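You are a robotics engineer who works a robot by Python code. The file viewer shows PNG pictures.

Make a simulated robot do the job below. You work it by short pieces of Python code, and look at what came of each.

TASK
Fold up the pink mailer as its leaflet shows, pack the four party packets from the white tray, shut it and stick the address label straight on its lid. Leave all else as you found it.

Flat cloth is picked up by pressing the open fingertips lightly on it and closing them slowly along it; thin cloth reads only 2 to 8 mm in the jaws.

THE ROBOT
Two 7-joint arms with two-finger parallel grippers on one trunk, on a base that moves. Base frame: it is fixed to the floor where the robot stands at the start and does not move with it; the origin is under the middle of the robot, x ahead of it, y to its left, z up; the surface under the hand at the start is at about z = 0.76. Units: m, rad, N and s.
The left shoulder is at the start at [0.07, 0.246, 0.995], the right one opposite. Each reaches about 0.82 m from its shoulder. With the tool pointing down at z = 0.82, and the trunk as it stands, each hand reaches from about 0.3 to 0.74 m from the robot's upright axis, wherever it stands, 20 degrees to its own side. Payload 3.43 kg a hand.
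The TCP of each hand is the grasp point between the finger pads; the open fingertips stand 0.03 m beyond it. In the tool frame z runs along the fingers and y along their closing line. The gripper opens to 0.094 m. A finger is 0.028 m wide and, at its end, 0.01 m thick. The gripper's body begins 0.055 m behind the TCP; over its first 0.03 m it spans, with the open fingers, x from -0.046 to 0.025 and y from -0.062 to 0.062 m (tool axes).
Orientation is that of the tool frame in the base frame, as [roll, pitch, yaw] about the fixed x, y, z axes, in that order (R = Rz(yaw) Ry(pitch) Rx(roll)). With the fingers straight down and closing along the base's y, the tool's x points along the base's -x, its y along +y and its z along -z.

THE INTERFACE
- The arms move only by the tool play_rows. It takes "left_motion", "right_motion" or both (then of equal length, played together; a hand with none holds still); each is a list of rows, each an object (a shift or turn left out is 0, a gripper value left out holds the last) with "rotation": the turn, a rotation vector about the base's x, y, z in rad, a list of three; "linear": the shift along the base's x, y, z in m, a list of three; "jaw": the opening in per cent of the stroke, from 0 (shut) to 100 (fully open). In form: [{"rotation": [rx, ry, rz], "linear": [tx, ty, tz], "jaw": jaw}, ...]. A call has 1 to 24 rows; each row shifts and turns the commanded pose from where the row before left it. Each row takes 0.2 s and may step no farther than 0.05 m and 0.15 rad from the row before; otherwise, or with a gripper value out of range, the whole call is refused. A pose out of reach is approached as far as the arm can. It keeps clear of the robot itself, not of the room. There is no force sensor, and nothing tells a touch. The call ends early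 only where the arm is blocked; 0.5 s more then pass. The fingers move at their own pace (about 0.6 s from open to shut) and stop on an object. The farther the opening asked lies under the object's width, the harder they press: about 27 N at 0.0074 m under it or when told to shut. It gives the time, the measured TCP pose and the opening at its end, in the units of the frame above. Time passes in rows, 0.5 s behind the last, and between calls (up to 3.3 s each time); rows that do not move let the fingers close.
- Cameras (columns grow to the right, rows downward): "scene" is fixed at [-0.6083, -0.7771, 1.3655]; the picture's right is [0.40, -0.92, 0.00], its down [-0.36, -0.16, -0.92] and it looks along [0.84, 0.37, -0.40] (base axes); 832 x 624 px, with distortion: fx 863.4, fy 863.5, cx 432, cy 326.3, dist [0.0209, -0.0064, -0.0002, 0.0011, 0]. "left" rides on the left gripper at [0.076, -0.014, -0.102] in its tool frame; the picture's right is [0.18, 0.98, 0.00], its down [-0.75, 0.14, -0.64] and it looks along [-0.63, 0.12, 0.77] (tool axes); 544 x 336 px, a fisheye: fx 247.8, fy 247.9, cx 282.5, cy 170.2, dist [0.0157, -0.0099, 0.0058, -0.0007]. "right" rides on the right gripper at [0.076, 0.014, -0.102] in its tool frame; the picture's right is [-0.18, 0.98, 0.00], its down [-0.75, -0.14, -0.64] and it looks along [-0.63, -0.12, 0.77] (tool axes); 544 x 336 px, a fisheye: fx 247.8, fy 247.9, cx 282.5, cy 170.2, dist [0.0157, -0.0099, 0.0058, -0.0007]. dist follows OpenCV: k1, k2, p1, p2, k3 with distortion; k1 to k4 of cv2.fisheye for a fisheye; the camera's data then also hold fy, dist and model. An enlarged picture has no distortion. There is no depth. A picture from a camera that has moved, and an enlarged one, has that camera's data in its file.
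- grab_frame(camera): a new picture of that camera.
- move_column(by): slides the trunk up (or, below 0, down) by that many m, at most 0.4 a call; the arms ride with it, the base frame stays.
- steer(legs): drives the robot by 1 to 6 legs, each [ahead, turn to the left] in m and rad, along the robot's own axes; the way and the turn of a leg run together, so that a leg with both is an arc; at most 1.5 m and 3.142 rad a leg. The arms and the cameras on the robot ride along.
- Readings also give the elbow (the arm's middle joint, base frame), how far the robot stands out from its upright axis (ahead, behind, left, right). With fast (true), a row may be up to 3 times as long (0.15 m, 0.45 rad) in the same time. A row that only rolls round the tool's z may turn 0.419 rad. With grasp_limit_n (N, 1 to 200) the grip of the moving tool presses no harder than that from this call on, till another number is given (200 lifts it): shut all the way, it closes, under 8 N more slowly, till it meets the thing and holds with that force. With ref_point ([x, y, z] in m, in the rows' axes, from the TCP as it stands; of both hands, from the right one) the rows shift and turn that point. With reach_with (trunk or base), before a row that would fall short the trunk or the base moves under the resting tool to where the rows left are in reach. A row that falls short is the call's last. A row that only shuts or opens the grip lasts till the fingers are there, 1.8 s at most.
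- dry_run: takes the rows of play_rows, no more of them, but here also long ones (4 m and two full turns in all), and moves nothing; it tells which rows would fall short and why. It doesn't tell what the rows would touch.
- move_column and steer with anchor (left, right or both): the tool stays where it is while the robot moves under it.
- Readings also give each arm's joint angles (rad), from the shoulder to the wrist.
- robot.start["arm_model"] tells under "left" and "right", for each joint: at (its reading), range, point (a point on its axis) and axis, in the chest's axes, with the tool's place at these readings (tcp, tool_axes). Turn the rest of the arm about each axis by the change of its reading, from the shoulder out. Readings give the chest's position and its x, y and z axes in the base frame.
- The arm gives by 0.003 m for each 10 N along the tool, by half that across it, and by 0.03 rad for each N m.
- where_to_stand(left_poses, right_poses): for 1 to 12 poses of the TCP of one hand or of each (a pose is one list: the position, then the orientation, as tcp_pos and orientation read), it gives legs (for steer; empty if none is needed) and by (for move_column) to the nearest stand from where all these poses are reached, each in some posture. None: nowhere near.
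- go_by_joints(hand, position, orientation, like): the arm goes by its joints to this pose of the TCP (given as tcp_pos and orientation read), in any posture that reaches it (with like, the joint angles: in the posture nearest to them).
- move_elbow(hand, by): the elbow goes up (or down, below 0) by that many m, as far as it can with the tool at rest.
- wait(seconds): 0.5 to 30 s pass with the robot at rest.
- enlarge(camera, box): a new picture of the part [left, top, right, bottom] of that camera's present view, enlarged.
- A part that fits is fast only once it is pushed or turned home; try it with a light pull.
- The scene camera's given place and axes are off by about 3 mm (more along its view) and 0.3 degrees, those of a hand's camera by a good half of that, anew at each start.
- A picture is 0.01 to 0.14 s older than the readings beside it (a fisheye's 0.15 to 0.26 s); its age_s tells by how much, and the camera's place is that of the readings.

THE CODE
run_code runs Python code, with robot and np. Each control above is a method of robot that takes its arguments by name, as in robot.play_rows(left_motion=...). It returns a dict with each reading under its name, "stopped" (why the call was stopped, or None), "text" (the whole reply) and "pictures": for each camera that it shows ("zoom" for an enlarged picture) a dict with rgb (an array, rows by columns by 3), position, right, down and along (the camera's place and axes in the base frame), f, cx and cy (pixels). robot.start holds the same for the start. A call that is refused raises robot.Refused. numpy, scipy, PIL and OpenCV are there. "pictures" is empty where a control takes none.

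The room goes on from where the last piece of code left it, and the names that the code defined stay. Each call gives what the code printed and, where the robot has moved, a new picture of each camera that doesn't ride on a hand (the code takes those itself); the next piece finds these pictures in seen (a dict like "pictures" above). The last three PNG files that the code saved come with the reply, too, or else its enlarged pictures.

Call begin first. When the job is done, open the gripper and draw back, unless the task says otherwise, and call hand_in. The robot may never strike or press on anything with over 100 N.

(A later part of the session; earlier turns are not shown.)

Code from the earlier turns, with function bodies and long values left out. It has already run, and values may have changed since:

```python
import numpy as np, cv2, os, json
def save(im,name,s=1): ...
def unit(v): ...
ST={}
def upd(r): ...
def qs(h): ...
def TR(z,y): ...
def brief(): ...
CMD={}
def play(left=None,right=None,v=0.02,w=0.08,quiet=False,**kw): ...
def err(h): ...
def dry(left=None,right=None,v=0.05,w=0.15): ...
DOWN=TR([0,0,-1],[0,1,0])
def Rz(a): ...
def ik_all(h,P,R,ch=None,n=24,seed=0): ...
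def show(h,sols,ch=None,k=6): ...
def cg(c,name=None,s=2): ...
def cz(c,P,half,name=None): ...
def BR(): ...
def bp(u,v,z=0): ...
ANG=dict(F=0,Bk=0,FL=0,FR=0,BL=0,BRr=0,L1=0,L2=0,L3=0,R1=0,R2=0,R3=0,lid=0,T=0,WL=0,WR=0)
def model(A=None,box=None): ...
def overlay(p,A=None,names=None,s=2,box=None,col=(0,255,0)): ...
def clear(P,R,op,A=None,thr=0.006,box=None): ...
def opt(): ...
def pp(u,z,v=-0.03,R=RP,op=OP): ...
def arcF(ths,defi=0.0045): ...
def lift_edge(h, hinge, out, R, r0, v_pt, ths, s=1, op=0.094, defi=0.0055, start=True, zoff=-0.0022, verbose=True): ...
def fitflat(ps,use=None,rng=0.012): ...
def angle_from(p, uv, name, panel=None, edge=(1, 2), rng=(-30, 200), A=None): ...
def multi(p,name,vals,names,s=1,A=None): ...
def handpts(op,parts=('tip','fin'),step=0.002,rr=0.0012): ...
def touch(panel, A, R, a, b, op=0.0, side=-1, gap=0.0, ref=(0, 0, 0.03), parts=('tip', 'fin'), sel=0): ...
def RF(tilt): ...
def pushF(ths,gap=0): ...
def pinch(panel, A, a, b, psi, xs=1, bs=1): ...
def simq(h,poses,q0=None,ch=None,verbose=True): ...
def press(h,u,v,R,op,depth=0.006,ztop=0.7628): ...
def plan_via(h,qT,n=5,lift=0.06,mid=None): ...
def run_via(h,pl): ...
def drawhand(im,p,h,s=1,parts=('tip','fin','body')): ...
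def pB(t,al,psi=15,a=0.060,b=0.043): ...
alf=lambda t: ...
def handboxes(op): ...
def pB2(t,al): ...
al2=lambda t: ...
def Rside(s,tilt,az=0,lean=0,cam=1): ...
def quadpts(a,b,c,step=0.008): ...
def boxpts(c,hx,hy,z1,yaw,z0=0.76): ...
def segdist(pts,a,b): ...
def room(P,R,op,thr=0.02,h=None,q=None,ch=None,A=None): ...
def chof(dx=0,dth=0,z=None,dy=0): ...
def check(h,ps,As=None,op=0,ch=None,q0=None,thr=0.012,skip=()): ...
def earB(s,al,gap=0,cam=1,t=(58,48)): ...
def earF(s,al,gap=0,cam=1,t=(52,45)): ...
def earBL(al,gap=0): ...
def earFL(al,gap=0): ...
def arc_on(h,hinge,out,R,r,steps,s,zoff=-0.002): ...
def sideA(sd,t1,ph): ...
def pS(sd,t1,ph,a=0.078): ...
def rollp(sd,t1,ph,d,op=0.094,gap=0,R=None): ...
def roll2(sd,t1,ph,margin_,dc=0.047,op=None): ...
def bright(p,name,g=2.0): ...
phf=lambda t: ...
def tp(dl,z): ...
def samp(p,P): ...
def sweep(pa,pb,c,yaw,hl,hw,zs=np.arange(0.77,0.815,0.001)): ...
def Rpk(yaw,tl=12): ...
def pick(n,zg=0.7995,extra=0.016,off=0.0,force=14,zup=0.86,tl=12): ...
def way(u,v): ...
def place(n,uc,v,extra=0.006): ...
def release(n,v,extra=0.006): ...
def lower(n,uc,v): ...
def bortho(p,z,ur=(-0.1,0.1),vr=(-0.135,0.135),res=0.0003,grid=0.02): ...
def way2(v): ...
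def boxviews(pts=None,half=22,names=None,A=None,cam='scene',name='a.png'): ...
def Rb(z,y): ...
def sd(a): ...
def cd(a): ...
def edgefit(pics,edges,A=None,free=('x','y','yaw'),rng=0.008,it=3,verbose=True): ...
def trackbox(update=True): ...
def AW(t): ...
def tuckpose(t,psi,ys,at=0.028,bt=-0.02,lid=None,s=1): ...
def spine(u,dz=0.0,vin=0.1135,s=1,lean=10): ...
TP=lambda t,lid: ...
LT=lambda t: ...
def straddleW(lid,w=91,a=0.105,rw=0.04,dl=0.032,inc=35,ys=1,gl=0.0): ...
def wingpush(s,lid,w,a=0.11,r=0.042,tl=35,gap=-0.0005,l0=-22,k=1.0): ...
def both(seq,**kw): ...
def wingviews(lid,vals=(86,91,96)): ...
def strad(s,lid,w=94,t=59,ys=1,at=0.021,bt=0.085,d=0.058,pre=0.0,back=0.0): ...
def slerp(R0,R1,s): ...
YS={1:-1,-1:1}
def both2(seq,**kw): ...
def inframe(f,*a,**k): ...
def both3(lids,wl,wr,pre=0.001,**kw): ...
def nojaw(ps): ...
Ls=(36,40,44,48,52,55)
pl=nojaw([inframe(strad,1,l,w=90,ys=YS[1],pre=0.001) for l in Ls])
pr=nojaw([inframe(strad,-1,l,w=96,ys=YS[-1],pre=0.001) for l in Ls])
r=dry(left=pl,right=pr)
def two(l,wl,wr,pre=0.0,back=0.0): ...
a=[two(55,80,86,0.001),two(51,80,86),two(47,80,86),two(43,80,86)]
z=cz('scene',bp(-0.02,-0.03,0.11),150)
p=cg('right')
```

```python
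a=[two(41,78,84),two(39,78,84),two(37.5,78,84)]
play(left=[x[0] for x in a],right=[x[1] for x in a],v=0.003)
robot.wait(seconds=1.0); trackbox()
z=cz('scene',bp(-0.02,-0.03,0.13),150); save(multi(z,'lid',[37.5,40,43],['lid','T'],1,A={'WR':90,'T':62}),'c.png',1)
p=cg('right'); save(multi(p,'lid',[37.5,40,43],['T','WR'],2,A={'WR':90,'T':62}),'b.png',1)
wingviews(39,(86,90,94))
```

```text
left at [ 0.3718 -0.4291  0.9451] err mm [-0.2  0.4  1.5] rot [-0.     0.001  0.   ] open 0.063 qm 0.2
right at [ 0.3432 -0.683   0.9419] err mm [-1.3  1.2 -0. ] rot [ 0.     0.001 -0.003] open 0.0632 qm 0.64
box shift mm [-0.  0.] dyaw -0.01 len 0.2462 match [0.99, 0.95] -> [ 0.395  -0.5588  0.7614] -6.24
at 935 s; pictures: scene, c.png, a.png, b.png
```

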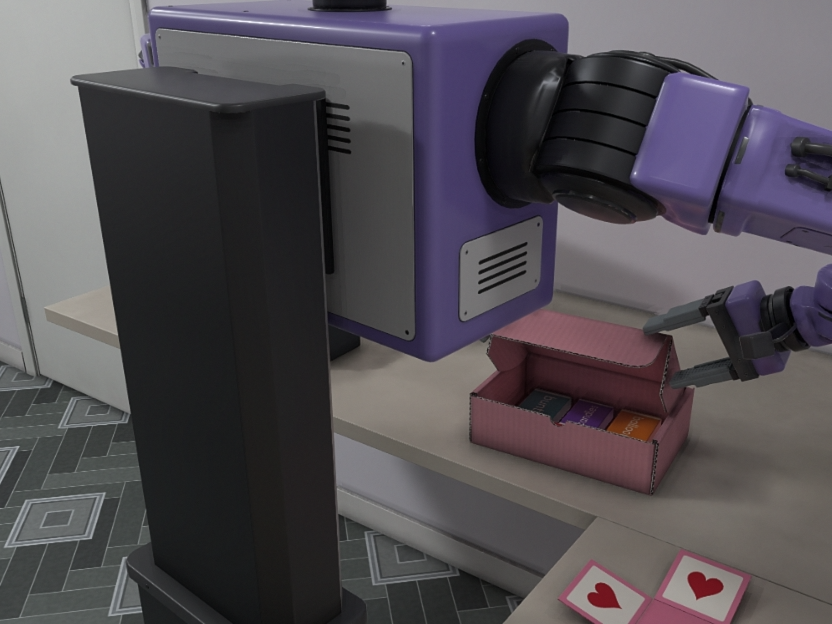

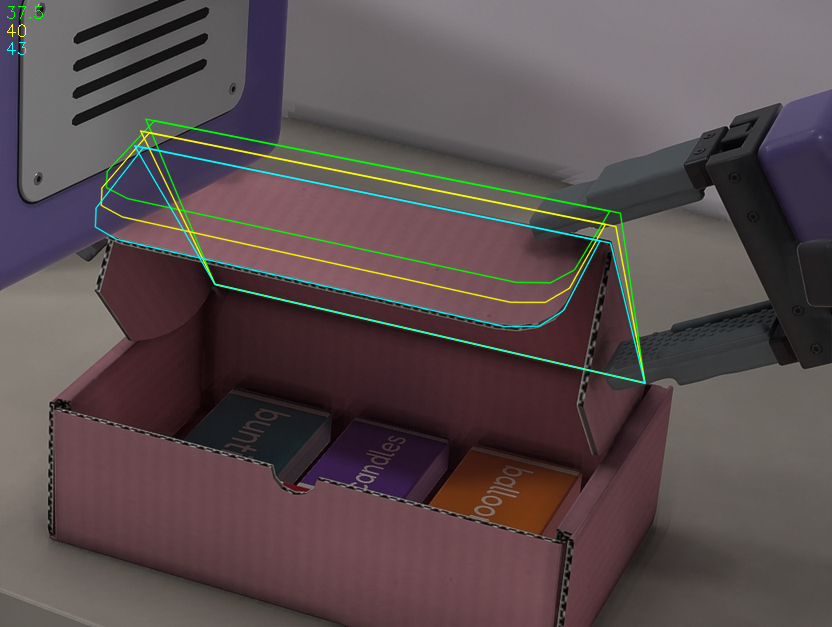

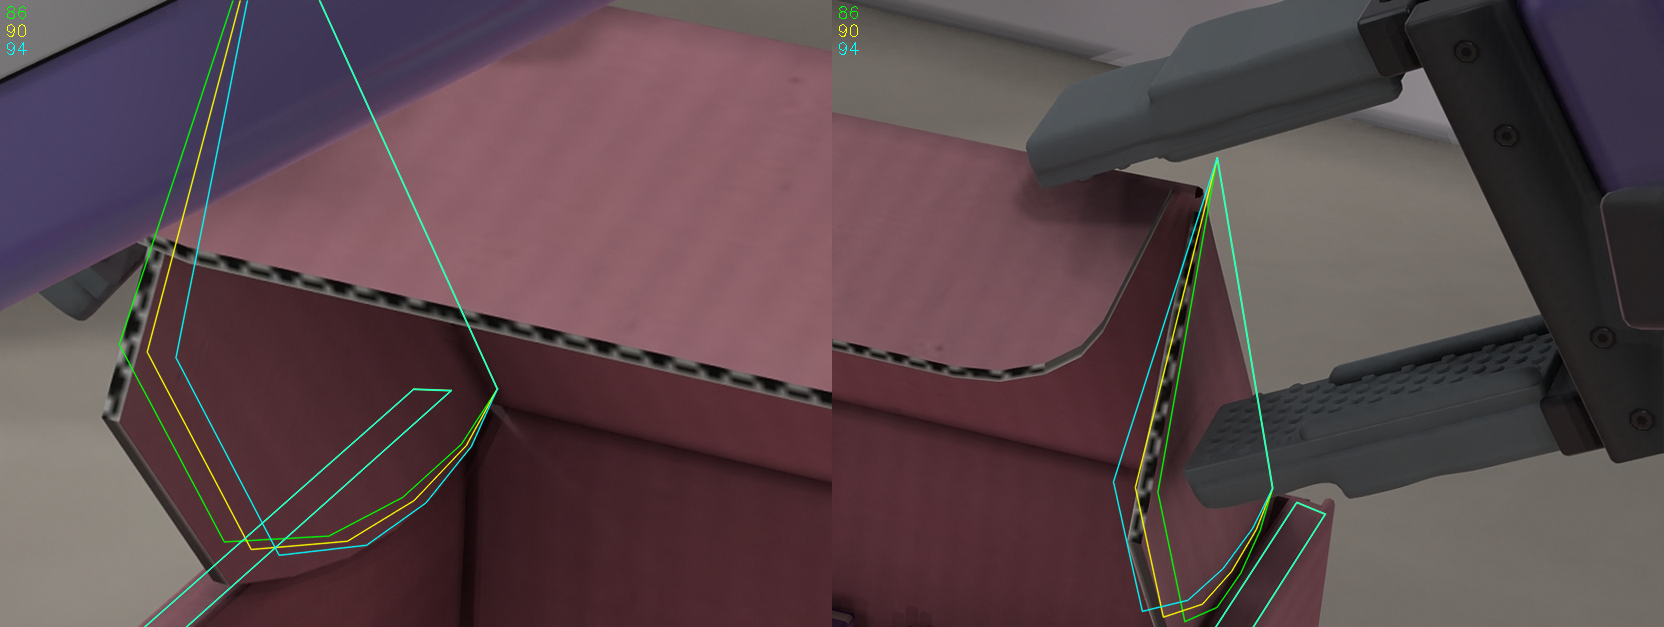

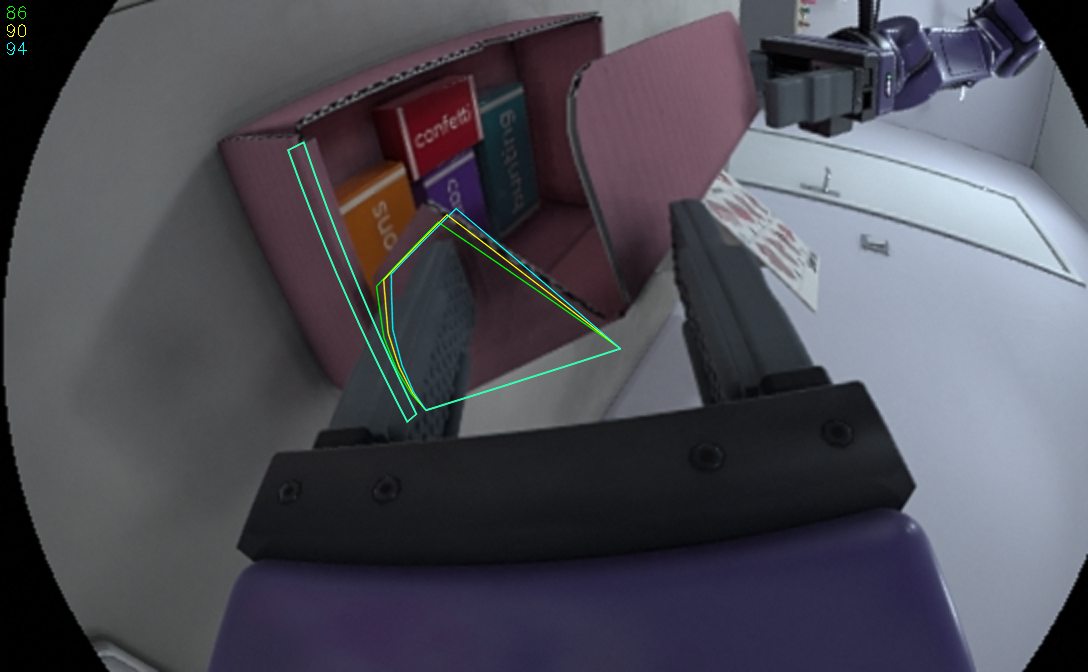

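```python
ANG.update(lid=43,WL=89,WR=89,T=62.5)
Pl,Rl=CMD['left']; Pr,Rr=CMD['right']; dv=BR()[:,1]
play(left=[(Pl+dv*0.07+[0,0,0.01],Rl)],right=[(Pr-dv*0.07+[0,0,0.01],Rr)],v=0.015)
def stradT(lid,t,d1=0.04,d2=0.038,b=0.0,ys=1,gap=0.0,sq=0.0):
    M=model({'lid':lid,'T':t}); O,A,Bv,N=M['T'][0]; Ol,Al,Bl,Nl=M['lid'][0]
    Pa=O+A*d2+Bv*b-N*0.0014; Pb=O-Al*d1+Bv*b-Nl*0.0014
    y=unit(Pb-Pa); z=unit(np.cross(Bv,y)); z*=np.sign(z@(N+Nl)); R=TR(z,y*ys)
    return ((Pa+Pb)/2-z*(0.0297+gap),R,(np.linalg.norm(Pb-Pa)-sq)/0.094*100)
seq=[(43,62.5),(52,75),(58,90),(62,102),(70,102)]
for ys in (1,-1):
    ps=[stradT(43,62.5,ys=ys,gap=0.04)]+[stradT(l,t,ys=ys) for l,t in seq]; print(ys,[round(p[2]) for p in ps],'x',ps[0][1][:,0].round(2),'z',ps[0][1][:,2].round(2),ps[-1][1][:,2].round(2))
    sol=[q for q in ik_all('right',*ps[0][:2]) if q[5]<0]
    check('right',ps,[{}]+[{'lid':l,'T':t} for l,t in seq],op=0.052,q0=sol[0],skip=('lid','T'))
for yaw in (180,0):
    RBS=BR()@Rz(yaw)@DOWN; print('backstop',yaw,clear(bp(0.0965,0,0.07),RBS,0.07,thr=0.02))
    show('left',[q for q in ik_all('left',bp(0.0965,0,0.07),RBS) if q[5]<0],k=2)
brief()
```

```text
left at [ 0.3789 -0.3589  0.9569] err mm [-0.8  1.1  3.3] rot [-0.001 -0.    -0.   ] open 0.063 qm 0.15
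right at [ 0.334  -0.7542  0.9516] err mm [-2.8 -0.5 -0.3] rot [ 0.    -0.002 -0.002] open 0.0632 qm 0.75
1 [72, 72, 68, 61, 55, 55] x [ 0.11  0.99 -0.  ] z [-0.29  0.03 -0.96] [ 0.48 -0.05 -0.88]
0 {} [-0.008  0.     0.234] q [ 2.43 -0.34  0.39  1.73  0.39 -1.08  2.11] m 0.06  [] []
1 {'lid': 43, 'T': 62.5} [-0.02   0.     0.196] q [ 2.35 -0.37  0.37  1.75  0.36 -0.96  2.06] m 0.03  [] []
2 {'lid': 52, 'T': 75} [-0.04   0.     0.175] q [ 2.44 -0.37  0.44  2.    0.09 -0.46  2.08] m 0.03  [] []
3 {'lid': 58, 'T': 90} [-0.05  -0.     0.159] q [ 2.45 -0.37  0.49  2.14 -0.94 -0.15  2.97] m 0.03 FAIL [] []
4 {'lid': 62, 'T': 102} [-0.055  0.     0.147] q [ 2.48 -0.37  0.46  2.15 -1.   -0.08  2.97] m 0.03 FAIL [] []
5 {'lid': 70, 'T': 102} [-0.064  0.     0.127] q [ 2.47 -0.37  0.43  2.14 -1.04 -0.04  2.97] m 0.03 FAIL ['F:tip:9.7'] []
-1 [72, 72, 68, 61, 55, 55] x [-0.11 -0.99  0.  ] z [-0.29  0.03 -0.96] [ 0.48 -0.05 -0.88]
0 {} [-0.008  0.     0.234] q [ 1.73  0.38  1.21  1.73 -0.69 -1.68 -0.02] m 0.78  [] []
1 {'lid': 43, 'T': 62.5} [-0.02   0.     0.196] q [ 1.66  0.38  1.18  1.75 -0.79 -1.6  -0.03] m 0.76  [] []
2 {'lid': 52, 'T': 75} [-0.04   0.     0.175] q [ 1.68  0.46  1.12  2.   -1.21 -1.39  0.15] m 0.51  [] []
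3 {'lid': 58, 'T': 90} [-0.05  -0.     0.159] q [ 1.69  0.46  1.04  2.16 -1.61 -1.31  0.4 ] m 0.35  [] []
4 {'lid': 62, 'T': 102} [-0.055  0.     0.147] q [ 1.66  0.45  0.97  2.24 -1.89 -1.34  0.63] m 0.28  [] []
5 {'lid': 70, 'T': 102} [-0.064  0.     0.127] q [ 1.59  0.42  0.89  2.27 -2.14 -1.44  0.83] m 0.25  ['F:tip:9.7'] []
backstop 180 ['Bk:fin:0.9', 'lid:fin:0.9']
   [ 1.54 -0.04  0.88  1.15 -0.99 -1.09 -1.55] m 0.36 elb [ 0.42 -0.3   1.21]
   [ 1.63 -0.13  0.71  1.15 -0.8  -0.97 -1.64] m 0.28 elb [ 0.41 -0.32  1.24]
backstop 0 ['Bk:fin:0.9', 'lid:fin:0.9', 'T:cam:19.6']
   [ 1.2   0.12  1.42  1.15 -1.41 -1.49  1.74] m 0.52 elb [ 0.41 -0.26  1.13]
   [ 1.47  0.01  1.    1.15 -1.1  -1.18  1.64] m 0.42 elb [ 0.42 -0.29  1.2 ]
left [ 0.3789 -0.3589  0.9569] z [-0.03 -0.84 -0.54] y [ 0.15  0.53 -0.83] open 0.063 q [ 2.27  1.17  0.1   2.36  0.56 -0.22 -1.12] elb [0.34 0.04 1.29]
right [ 0.334  -0.7542  0.9516] z [ 0.15  0.86 -0.49] y [-0.04  0.5   0.87] open 0.0632 q [ 1.08  1.32  1.57  1.76 -0.24 -1.26 -0.03] elb [ 0.01 -0.94  1.19]
t 937.0 base [0.0125, -0.4006, -0.305] chest [0.0136, -0.3985, 1.2427] stopped None
at 937 s; pictures: scene
```

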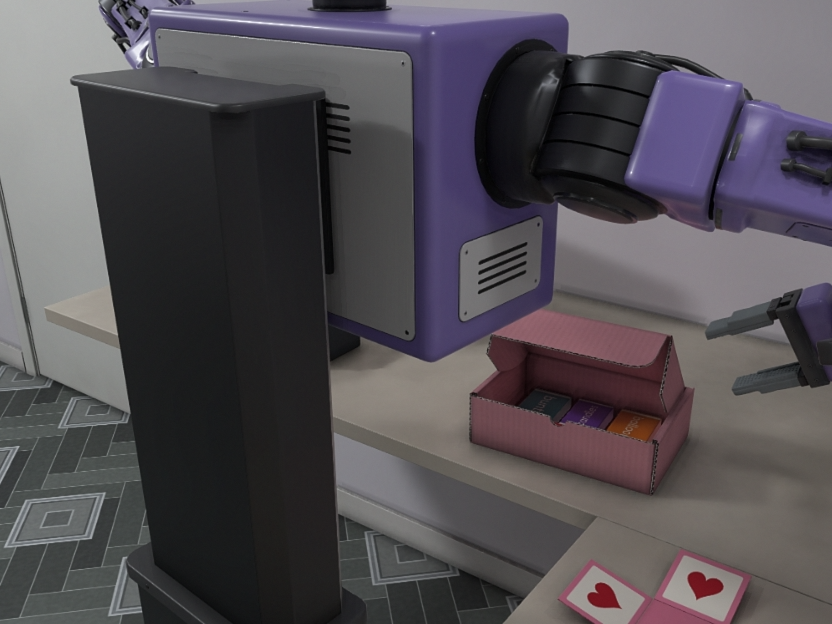

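```python
P1,R1,j=stradT(43,62.5,ys=-1,gap=0.04); P0,R0=CMD['right']
aR=[(bp(-0.035,-0.19,0.23),slerp(R0,R1,0.3),j),(bp(-0.025,-0.12,0.26),slerp(R0,R1,0.65),j),(bp(-0.01,-0.04,0.255),R1,j),(P1,R1,j)]
check('right',aR,op=0.068,thr=0.02)
RBS=BR()@Rz(180)@DOWN; P0,R0=CMD['left']
aL=[(bp(0.0,0.23,0.18),slerp(R0,BR()@Rz(-50)@DOWN,0.5),75),(bp(0.05,0.23,0.16),BR()@Rz(-50)@DOWN),(bp(0.11,0.2,0.14),BR()@Rz(-110)@DOWN),(bp(0.135,0.12,0.11),BR()@Rz(-165)@DOWN),(bp(0.13,0.0,0.085),RBS),(bp(0.105,0.0,0.07),RBS)]
check('left',aL,[{'lid':58,'T':70}]*6,op=0.07,thr=0.02)
dry(left=aL); dry(right=aR)
```

```text
0 None [-0.035 -0.19   0.23 ] q [ 1.25  1.21  1.61  1.76 -0.39 -1.61  0.08] m 0.75  [] []
1 None [-0.025 -0.12   0.26 ] q [ 1.4   0.94  1.6   1.84 -0.55 -1.86  0.17] m 0.68  [] []
2 None [-0.01  -0.04   0.255] q [ 1.49  0.56  1.54  1.8  -0.71 -2.05  0.17] m 0.71  [] []
3 None [-0.008  0.     0.234] q [ 1.44  0.44  1.53  1.73 -0.77 -2.    0.19] m 0.78  [] []
0 {'lid': 58, 'T': 70} [-0.    0.23  0.18] q [ 2.4   0.48  0.05  2.26  0.53 -0.29 -0.95] m 0.26  [] []
1 {'lid': 58, 'T': 70} [0.05 0.23 0.16] q [ 2.36 -0.21  0.05  2.07  0.48 -0.35 -0.78] m 0.19  [] []
2 {'lid': 58, 'T': 70} [0.11 0.2  0.14] q [ 2.19 -0.1   0.11  1.77  0.05 -0.48 -1.38] m 0.3  [] []
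3 {'lid': 58, 'T': 70} [0.135 0.12  0.11 ] q [ 1.97 -0.1   0.3   1.46 -0.28 -0.66 -1.92] m 0.3  [] []
4 {'lid': 58, 'T': 70} [ 0.13  -0.     0.085] q [ 1.72 -0.31  0.4   1.02 -0.27 -0.9  -1.96] m 0.1  [] []
5 {'lid': 58, 'T': 70} [0.105 0.    0.07 ] q [ 1.74 -0.33  0.38  1.11 -0.3  -0.81 -1.93] m 0.07  ['Bk:fin:9.4', 'lid:fin:9.4'] []
every row is in reach
every row is in reach
at 937 s; pictures: scene
```

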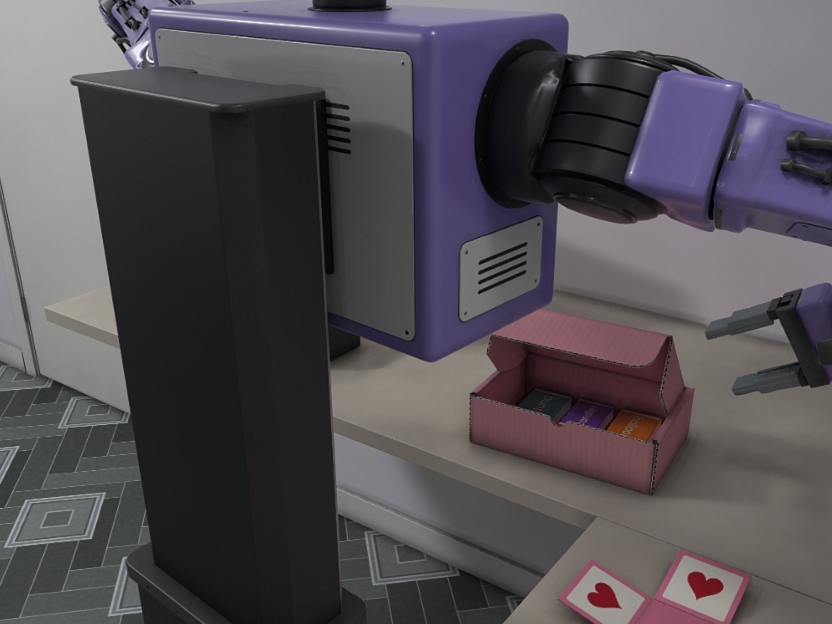

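```python
play(right=aR,v=0.025,w=0.11)
trackbox(); robot.wait(seconds=0.5)
p=cg('right'); save(overlay(p,ANG,['lid','WR','T','F'],2),'a.png',1)
play(right=[stradT(43,62.5,ys=-1,gap=0.008),stradT(43,63,ys=-1)],v=0.008)
play(right=[stradT(l,t,ys=-1) for l,t in ((47,64),(50,65),(53,66),(57,67))],v=0.006)
trackbox(); robot.wait(seconds=0.5)
p=cg('right'); save(overlay(p,{'lid':57,'T':67},['lid','WR','T','F'],2),'b.png',1)
z=cz('scene',bp(-0.03,-0.03,0.11),150); save(overlay(z,{'lid':57,'T':67},['lid','T','F'],1),'c.png',1)
```

```text
right at [ 0.3851 -0.557   0.9962] err mm [-1.4  0.9  0.5] rot [-0.006  0.002 -0.008] open 0.068 qm 0.78
box shift mm [ 0. -0.] dyaw 0.01 len 0.2463 match [0.99, 0.98] -> [ 0.395  -0.5589  0.7614] -6.22
right at [ 0.3748 -0.5562  0.9578] err mm [0.  0.5 0.5] rot [-0.     0.006 -0.009] open 0.068 qm 0.76
right at [ 0.3452 -0.5522  0.9302] err mm [-2.5  1.5  1.9] rot [-0.    -0.002 -0.005] open 0.0675 qm 0.48
box shift mm [-0.8 -0.1] dyaw 0.03 len 0.2463 match [0.99, 0.98] -> [ 0.3942 -0.5589  0.7614] -6.19
at 946 s; pictures: scene, a.png, b.png, c.png
```

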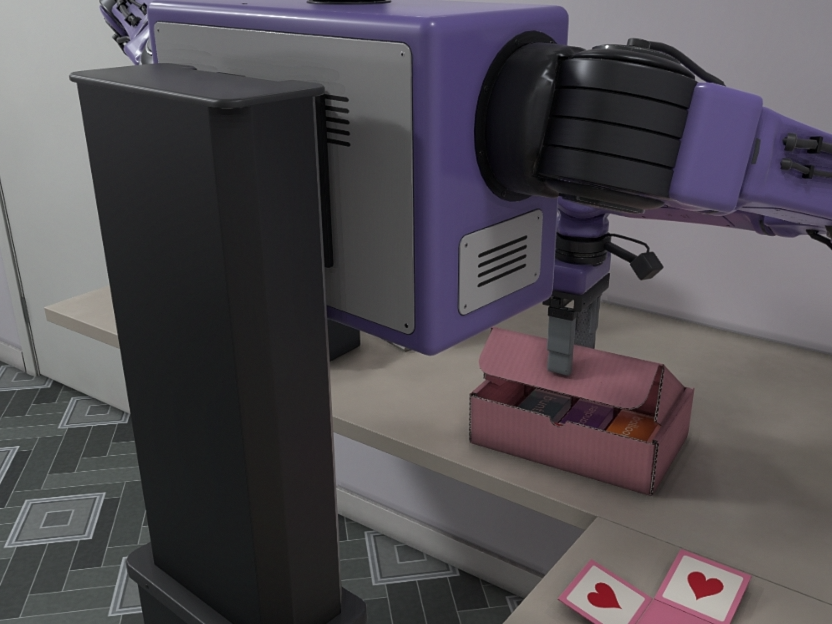

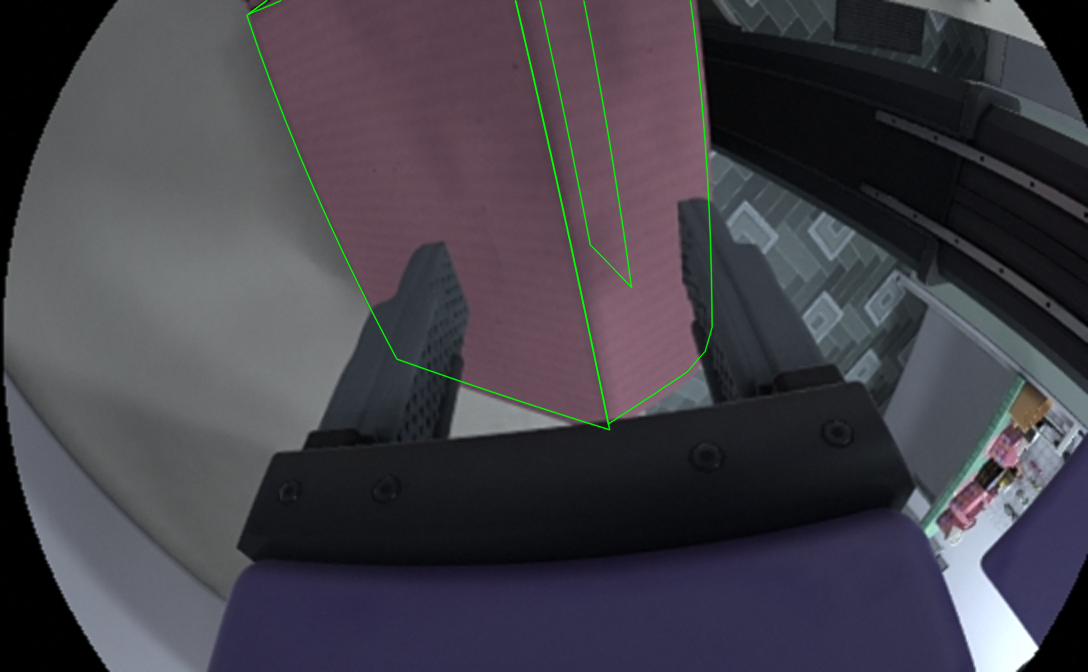

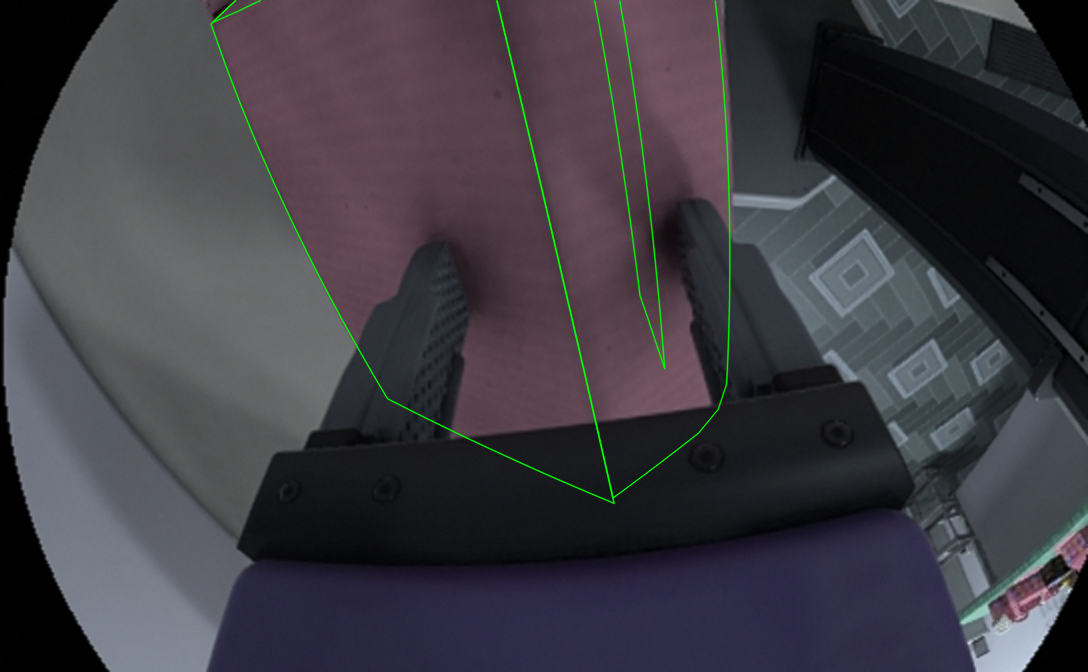

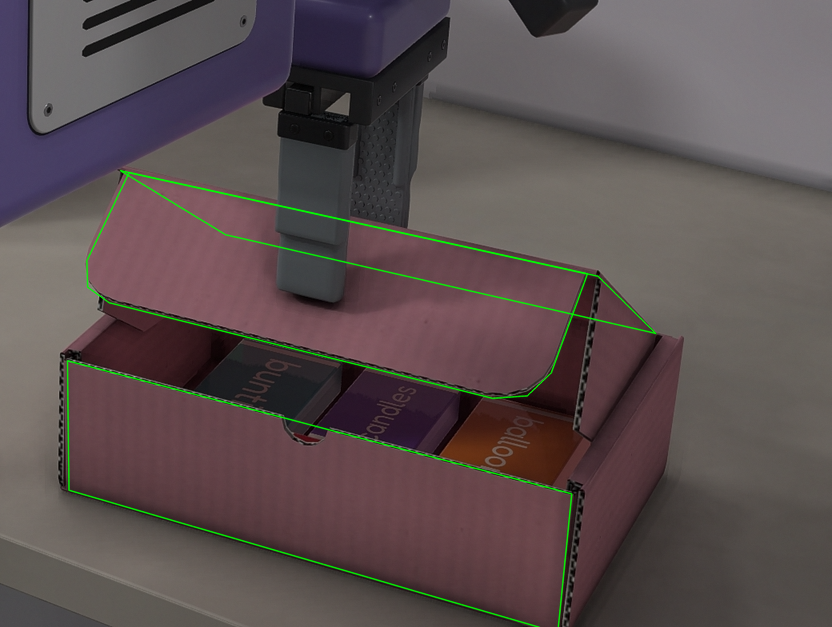

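```python
ANG.update(lid=57,T=67)
aL=[(bp(0.0,0.23,0.18),slerp(CMD['left'][1],BR()@Rz(-50)@DOWN,0.5),75),(bp(0.05,0.23,0.16),BR()@Rz(-50)@DOWN),(bp(0.11,0.2,0.14),BR()@Rz(-110)@DOWN),(bp(0.135,0.12,0.11),BR()@Rz(-165)@DOWN)]
RBS=BR()@Rz(180)@DOWN
play(left=aL,v=0.025,w=0.12); print(qs('left'),ST['left_elbow'])
upd(robot.move_elbow(hand='left',by=-0.06)); print(qs('left'),ST['left_elbow'])
play(left=[(bp(0.13,0.0,0.085),RBS),(bp(0.103,0.0,0.072),RBS)],v=0.02)
robot.wait(seconds=0.5); trackbox(); brief()
p=cg('left'); save(overlay(p,ANG,['lid','Bk'],2),'a.png',1)
```

```text
left at [ 0.5432 -0.4536  0.8749] err mm [1.8 0.5 3.5] rot [0.002 0.006 0.005] open 0.0708 qm 0.31
[ 1.963 -0.091  0.304  1.456 -0.29  -0.667 -1.906] [0.407, -0.3033, 1.3295]
[ 1.735  0.283  0.77   1.45  -0.979 -1.007 -1.426] [0.4442, -0.2132, 1.2748]
left at [ 0.4962 -0.5704  0.835 ] err mm [-0.4 -0.4  1.6] rot [-0.004 -0.001  0.007] open 0.0708 qm 0.35
box shift mm [0. 0.] dyaw 0.0 len 0.2463 match [0.99, 0.98] -> [ 0.3942 -0.5589  0.7614] -6.19
left [ 0.4962 -0.5704  0.835 ] z [ 0. -0. -1.] y [-0.1  -0.99  0.  ] open 0.0708 q [ 1.55 -0.06  0.84  1.13 -0.94 -1.07 -1.58] elb [ 0.42 -0.31  1.22]
right [ 0.3451 -0.5524  0.93  ] z [-0.02  0.   -1.  ] y [-0.99  0.12  0.02] open 0.0674 q [ 1.27  0.56  1.48  2.04 -1.35 -1.77  0.29] elb [ 0.2  -0.85  1.16]
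t 956.7 base [0.0125, -0.4006, -0.305] chest [0.0141, -0.3994, 1.2471] stopped None
at 957 s; pictures: scene, a.png
```

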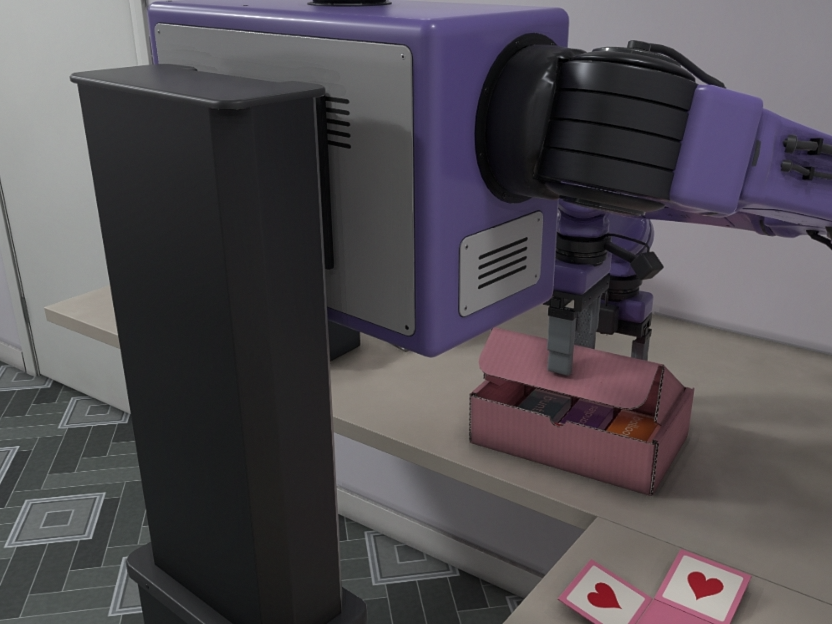

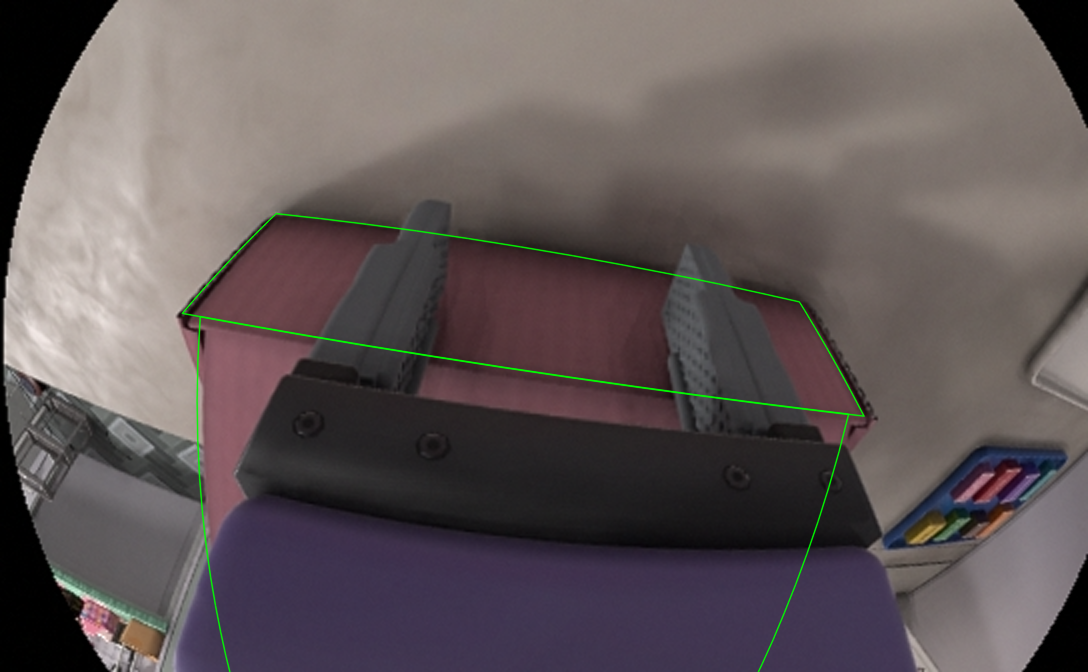

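```python
play(left=[(bp(0.0948,0.0,0.072),RBS)],v=0.003)
print([round(stradT(l,t,ys=-1)[2]*0.94,1) for l,t in ((57,67),(58,78),(59,87),(59.5,95),(60,102))])
play(right=[stradT(l,t,ys=-1) for l,t in ((58,78),(59,87),(59.5,95))],v=0.006,w=0.05); err('left')
trackbox(False); robot.wait(seconds=0.5)
z=cz('scene',bp(-0.05,-0.06,0.10),100); save(multi(z,'T',[87,91,95],['lid','T','F'],1,A={'lid':59.5}),'c.png',1)
p=cg('right'); save(multi(p,'T',[87,91,95],['lid','T','F'],2,A={'lid':59.5}),'b.png',1)
```

```text
left at [ 0.4875 -0.5681  0.8351] err mm [-1.   1.   1.7] rot [-0.004 -0.001  0.007] open 0.0707 qm 0.36
[np.float64(66.6), np.float64(62.4), np.float64(58.5), np.float64(54.8), np.float64(51.3)]
right at [ 0.34   -0.5516  0.9173] err mm [-2.9  1.7  1.8] rot [-0.001  0.005 -0.004] open 0.0552 qm 0.32
left at [ 0.4874 -0.5679  0.8355] err mm [-1.1  1.2  2.1] rot [-0.001 -0.004  0.003] open 0.0708 qm 0.36
box shift mm [0.9 0.3] dyaw 0.26 len 0.2462 match [0.99, 0.98] -> [ 0.3952 -0.5587  0.7614] -5.93
at 961 s; pictures: scene, c.png, b.png
```

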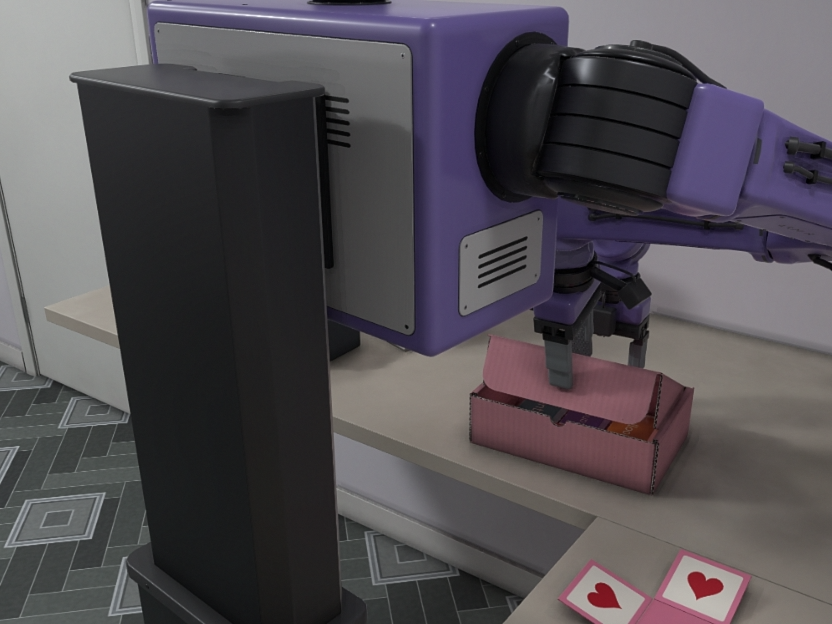

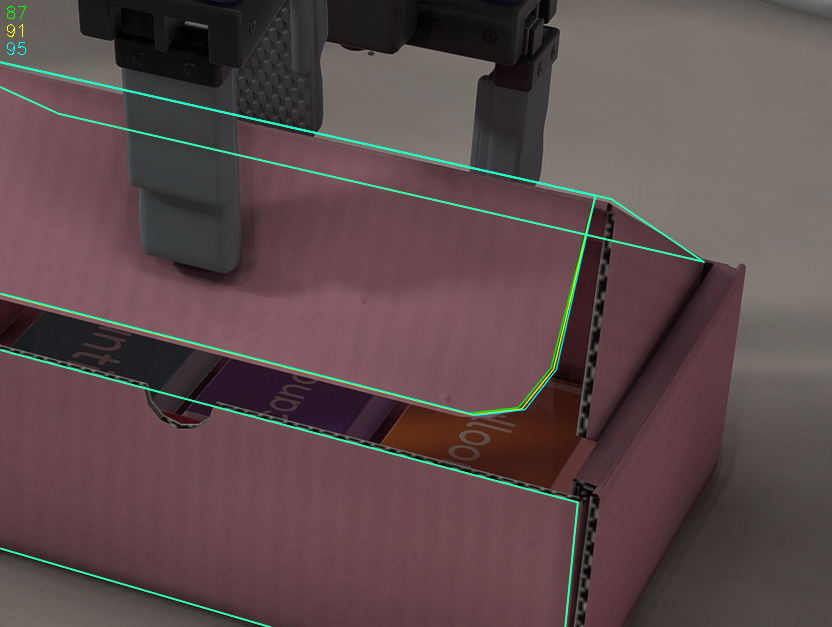

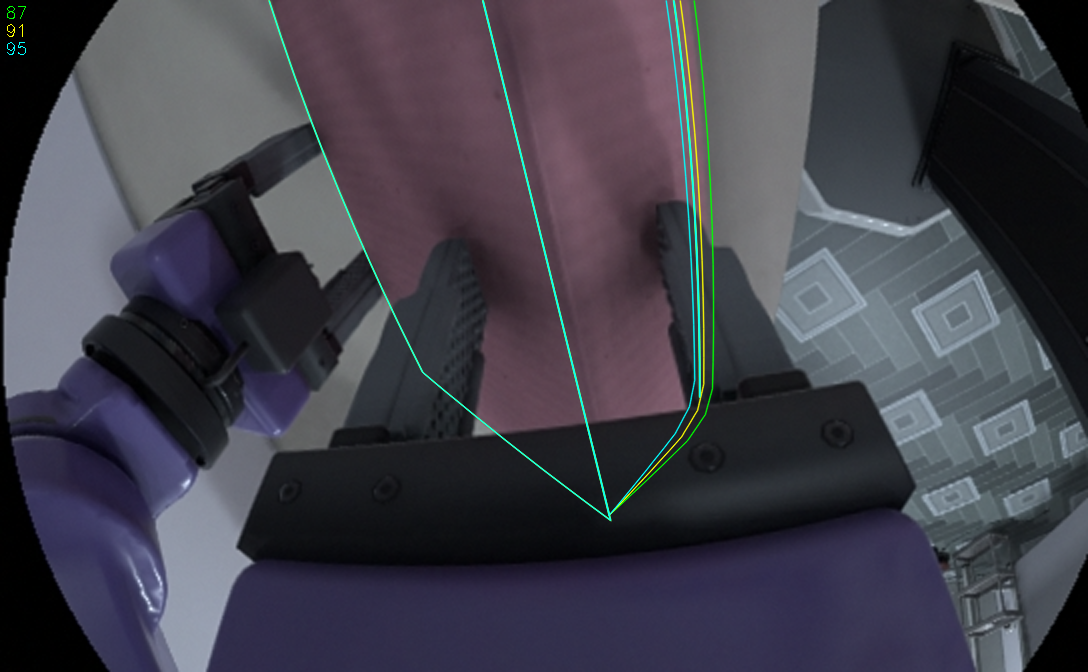

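```python
trackbox()
def sT(l,t,du=0.003,dz=-0.001,**k):
    P,R,j=stradT(l,t,ys=-1,**k); return (P+BR()@[du,0,dz],R,j)
play(right=[sT(60,102)],v=0.004,w=0.04); err('left')
trackbox(); robot.wait(seconds=0.5)
z=cz('scene',bp(-0.07,-0.09,0.10),50); save(multi(z,'T',[95,99,103],['lid','T','F'],1,A={'lid':61}),'c.png',1)
z=cz('right',bp(-0.078,-0.09,0.08),50); save(multi(z,'T',[95,99,103],['lid','T','F'],1.5,A={'lid':61}),'a.png',1)
p=cg('right'); save(multi(p,'T',[95,99,103],['lid','T','F'],2,A={'lid':61}),'b.png',1)
```

```text
box shift mm [0.9 0.3] dyaw 0.26 len 0.2462 match [0.99, 0.98] -> [ 0.3952 -0.5587  0.7614] -5.93
right at [ 0.3437 -0.5527  0.9134] err mm [-2.9  0.9  1.5] rot [ 0.003  0.006 -0.005] open 0.0518 qm 0.31
left at [ 0.4878 -0.5681  0.8353] err mm [-0.7  1.   1.9] rot [-0.003 -0.004  0.005] open 0.0708 qm 0.36
box shift mm [ 0.6 -0.3] dyaw 0.35 len 0.2461 match [0.99, 0.98] -> [ 0.3958 -0.559   0.7614] -5.58
at 963 s; pictures: scene, c.png, a.png, b.png
```

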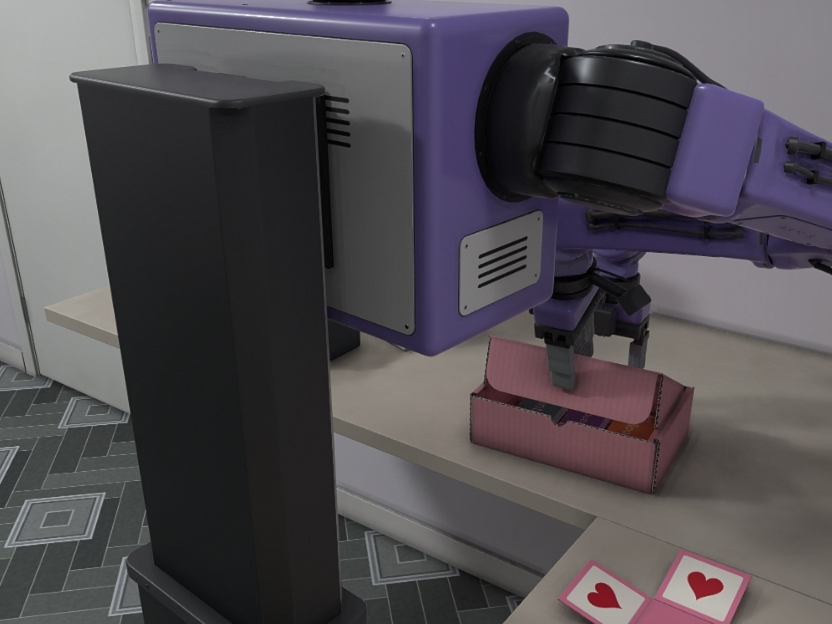

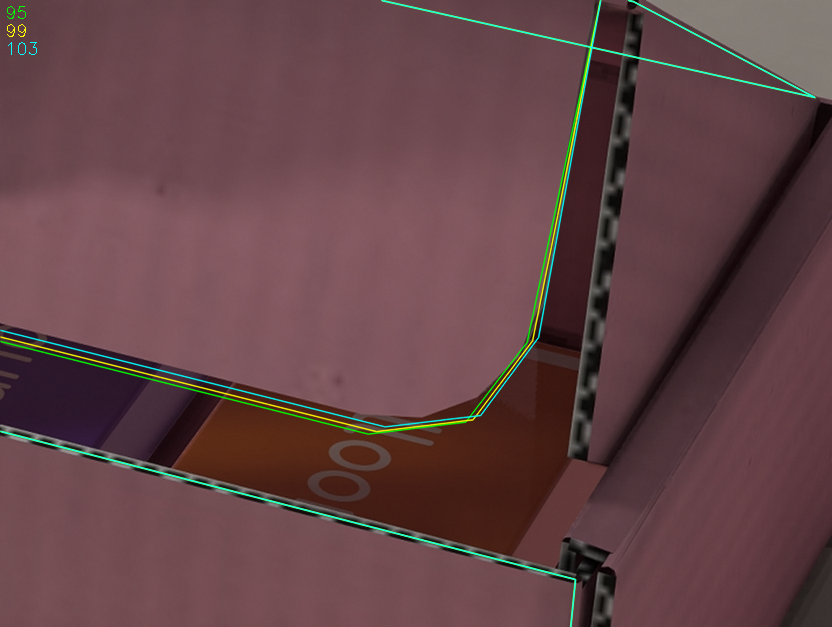

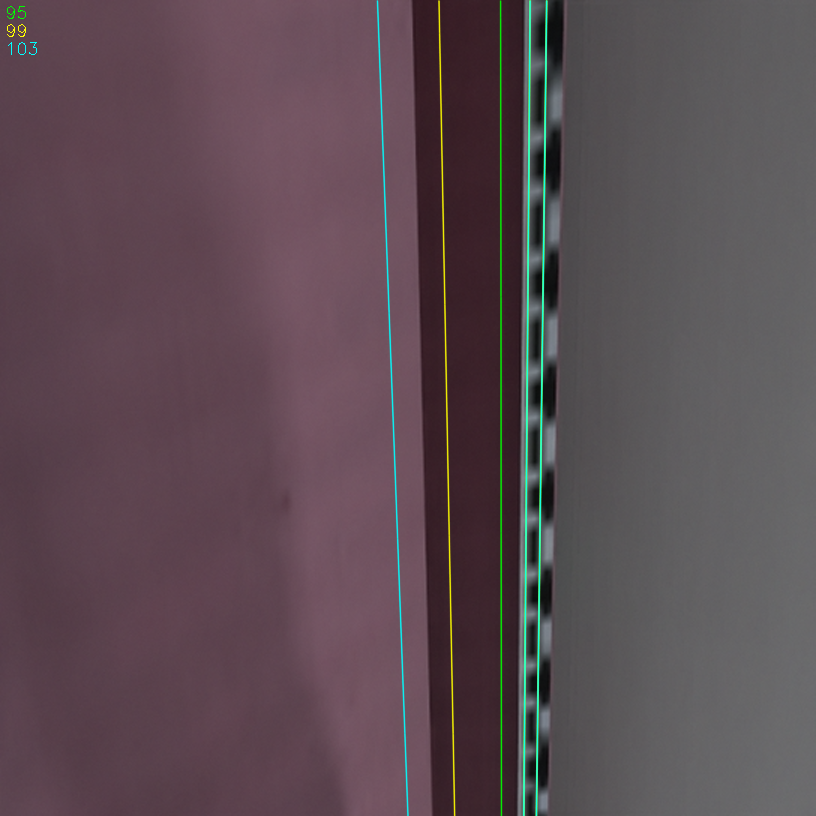

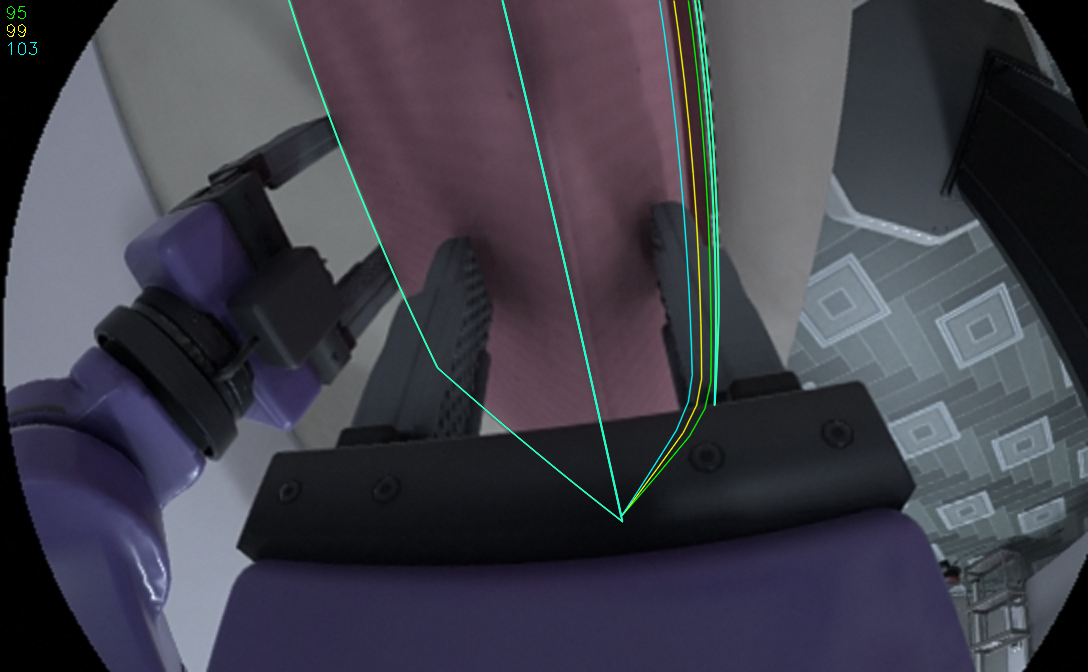

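```python
play(right=nojaw([sT(l,102,du=0.002) for l in (62,64,66,68,70)]),v=0.005,w=0.04); err('left')
trackbox(); robot.wait(seconds=0.5)
z=cz('scene',bp(-0.05,-0.03,0.07),120); save(overlay(z,{'lid':70.5,'T':101},['lid','T','F'],1),'c.png',1)
z=cz('scene',bp(-0.08,0.0,0.08),35,'b.png')
z=cz('right',bp(-0.078,-0.06,0.08),70); save(z['rgb'],'a.png',1.3)
```

```text
right at [ 0.3318 -0.5517  0.8898] err mm [-2.6  1.3  2. ] rot [-0.001  0.002 -0.006] open 0.052 qm 0.26
left at [ 0.4878 -0.5681  0.8352] err mm [-0.7  1.   1.8] rot [-0.003 -0.002  0.005] open 0.0708 qm 0.36
box shift mm [ 0.1 -0.1] dyaw 0.03 len 0.2463 match [0.99, 0.97] -> [ 0.3958 -0.5591  0.7614] -5.56
at 966 s; pictures: scene, c.png, b.png, a.png
```

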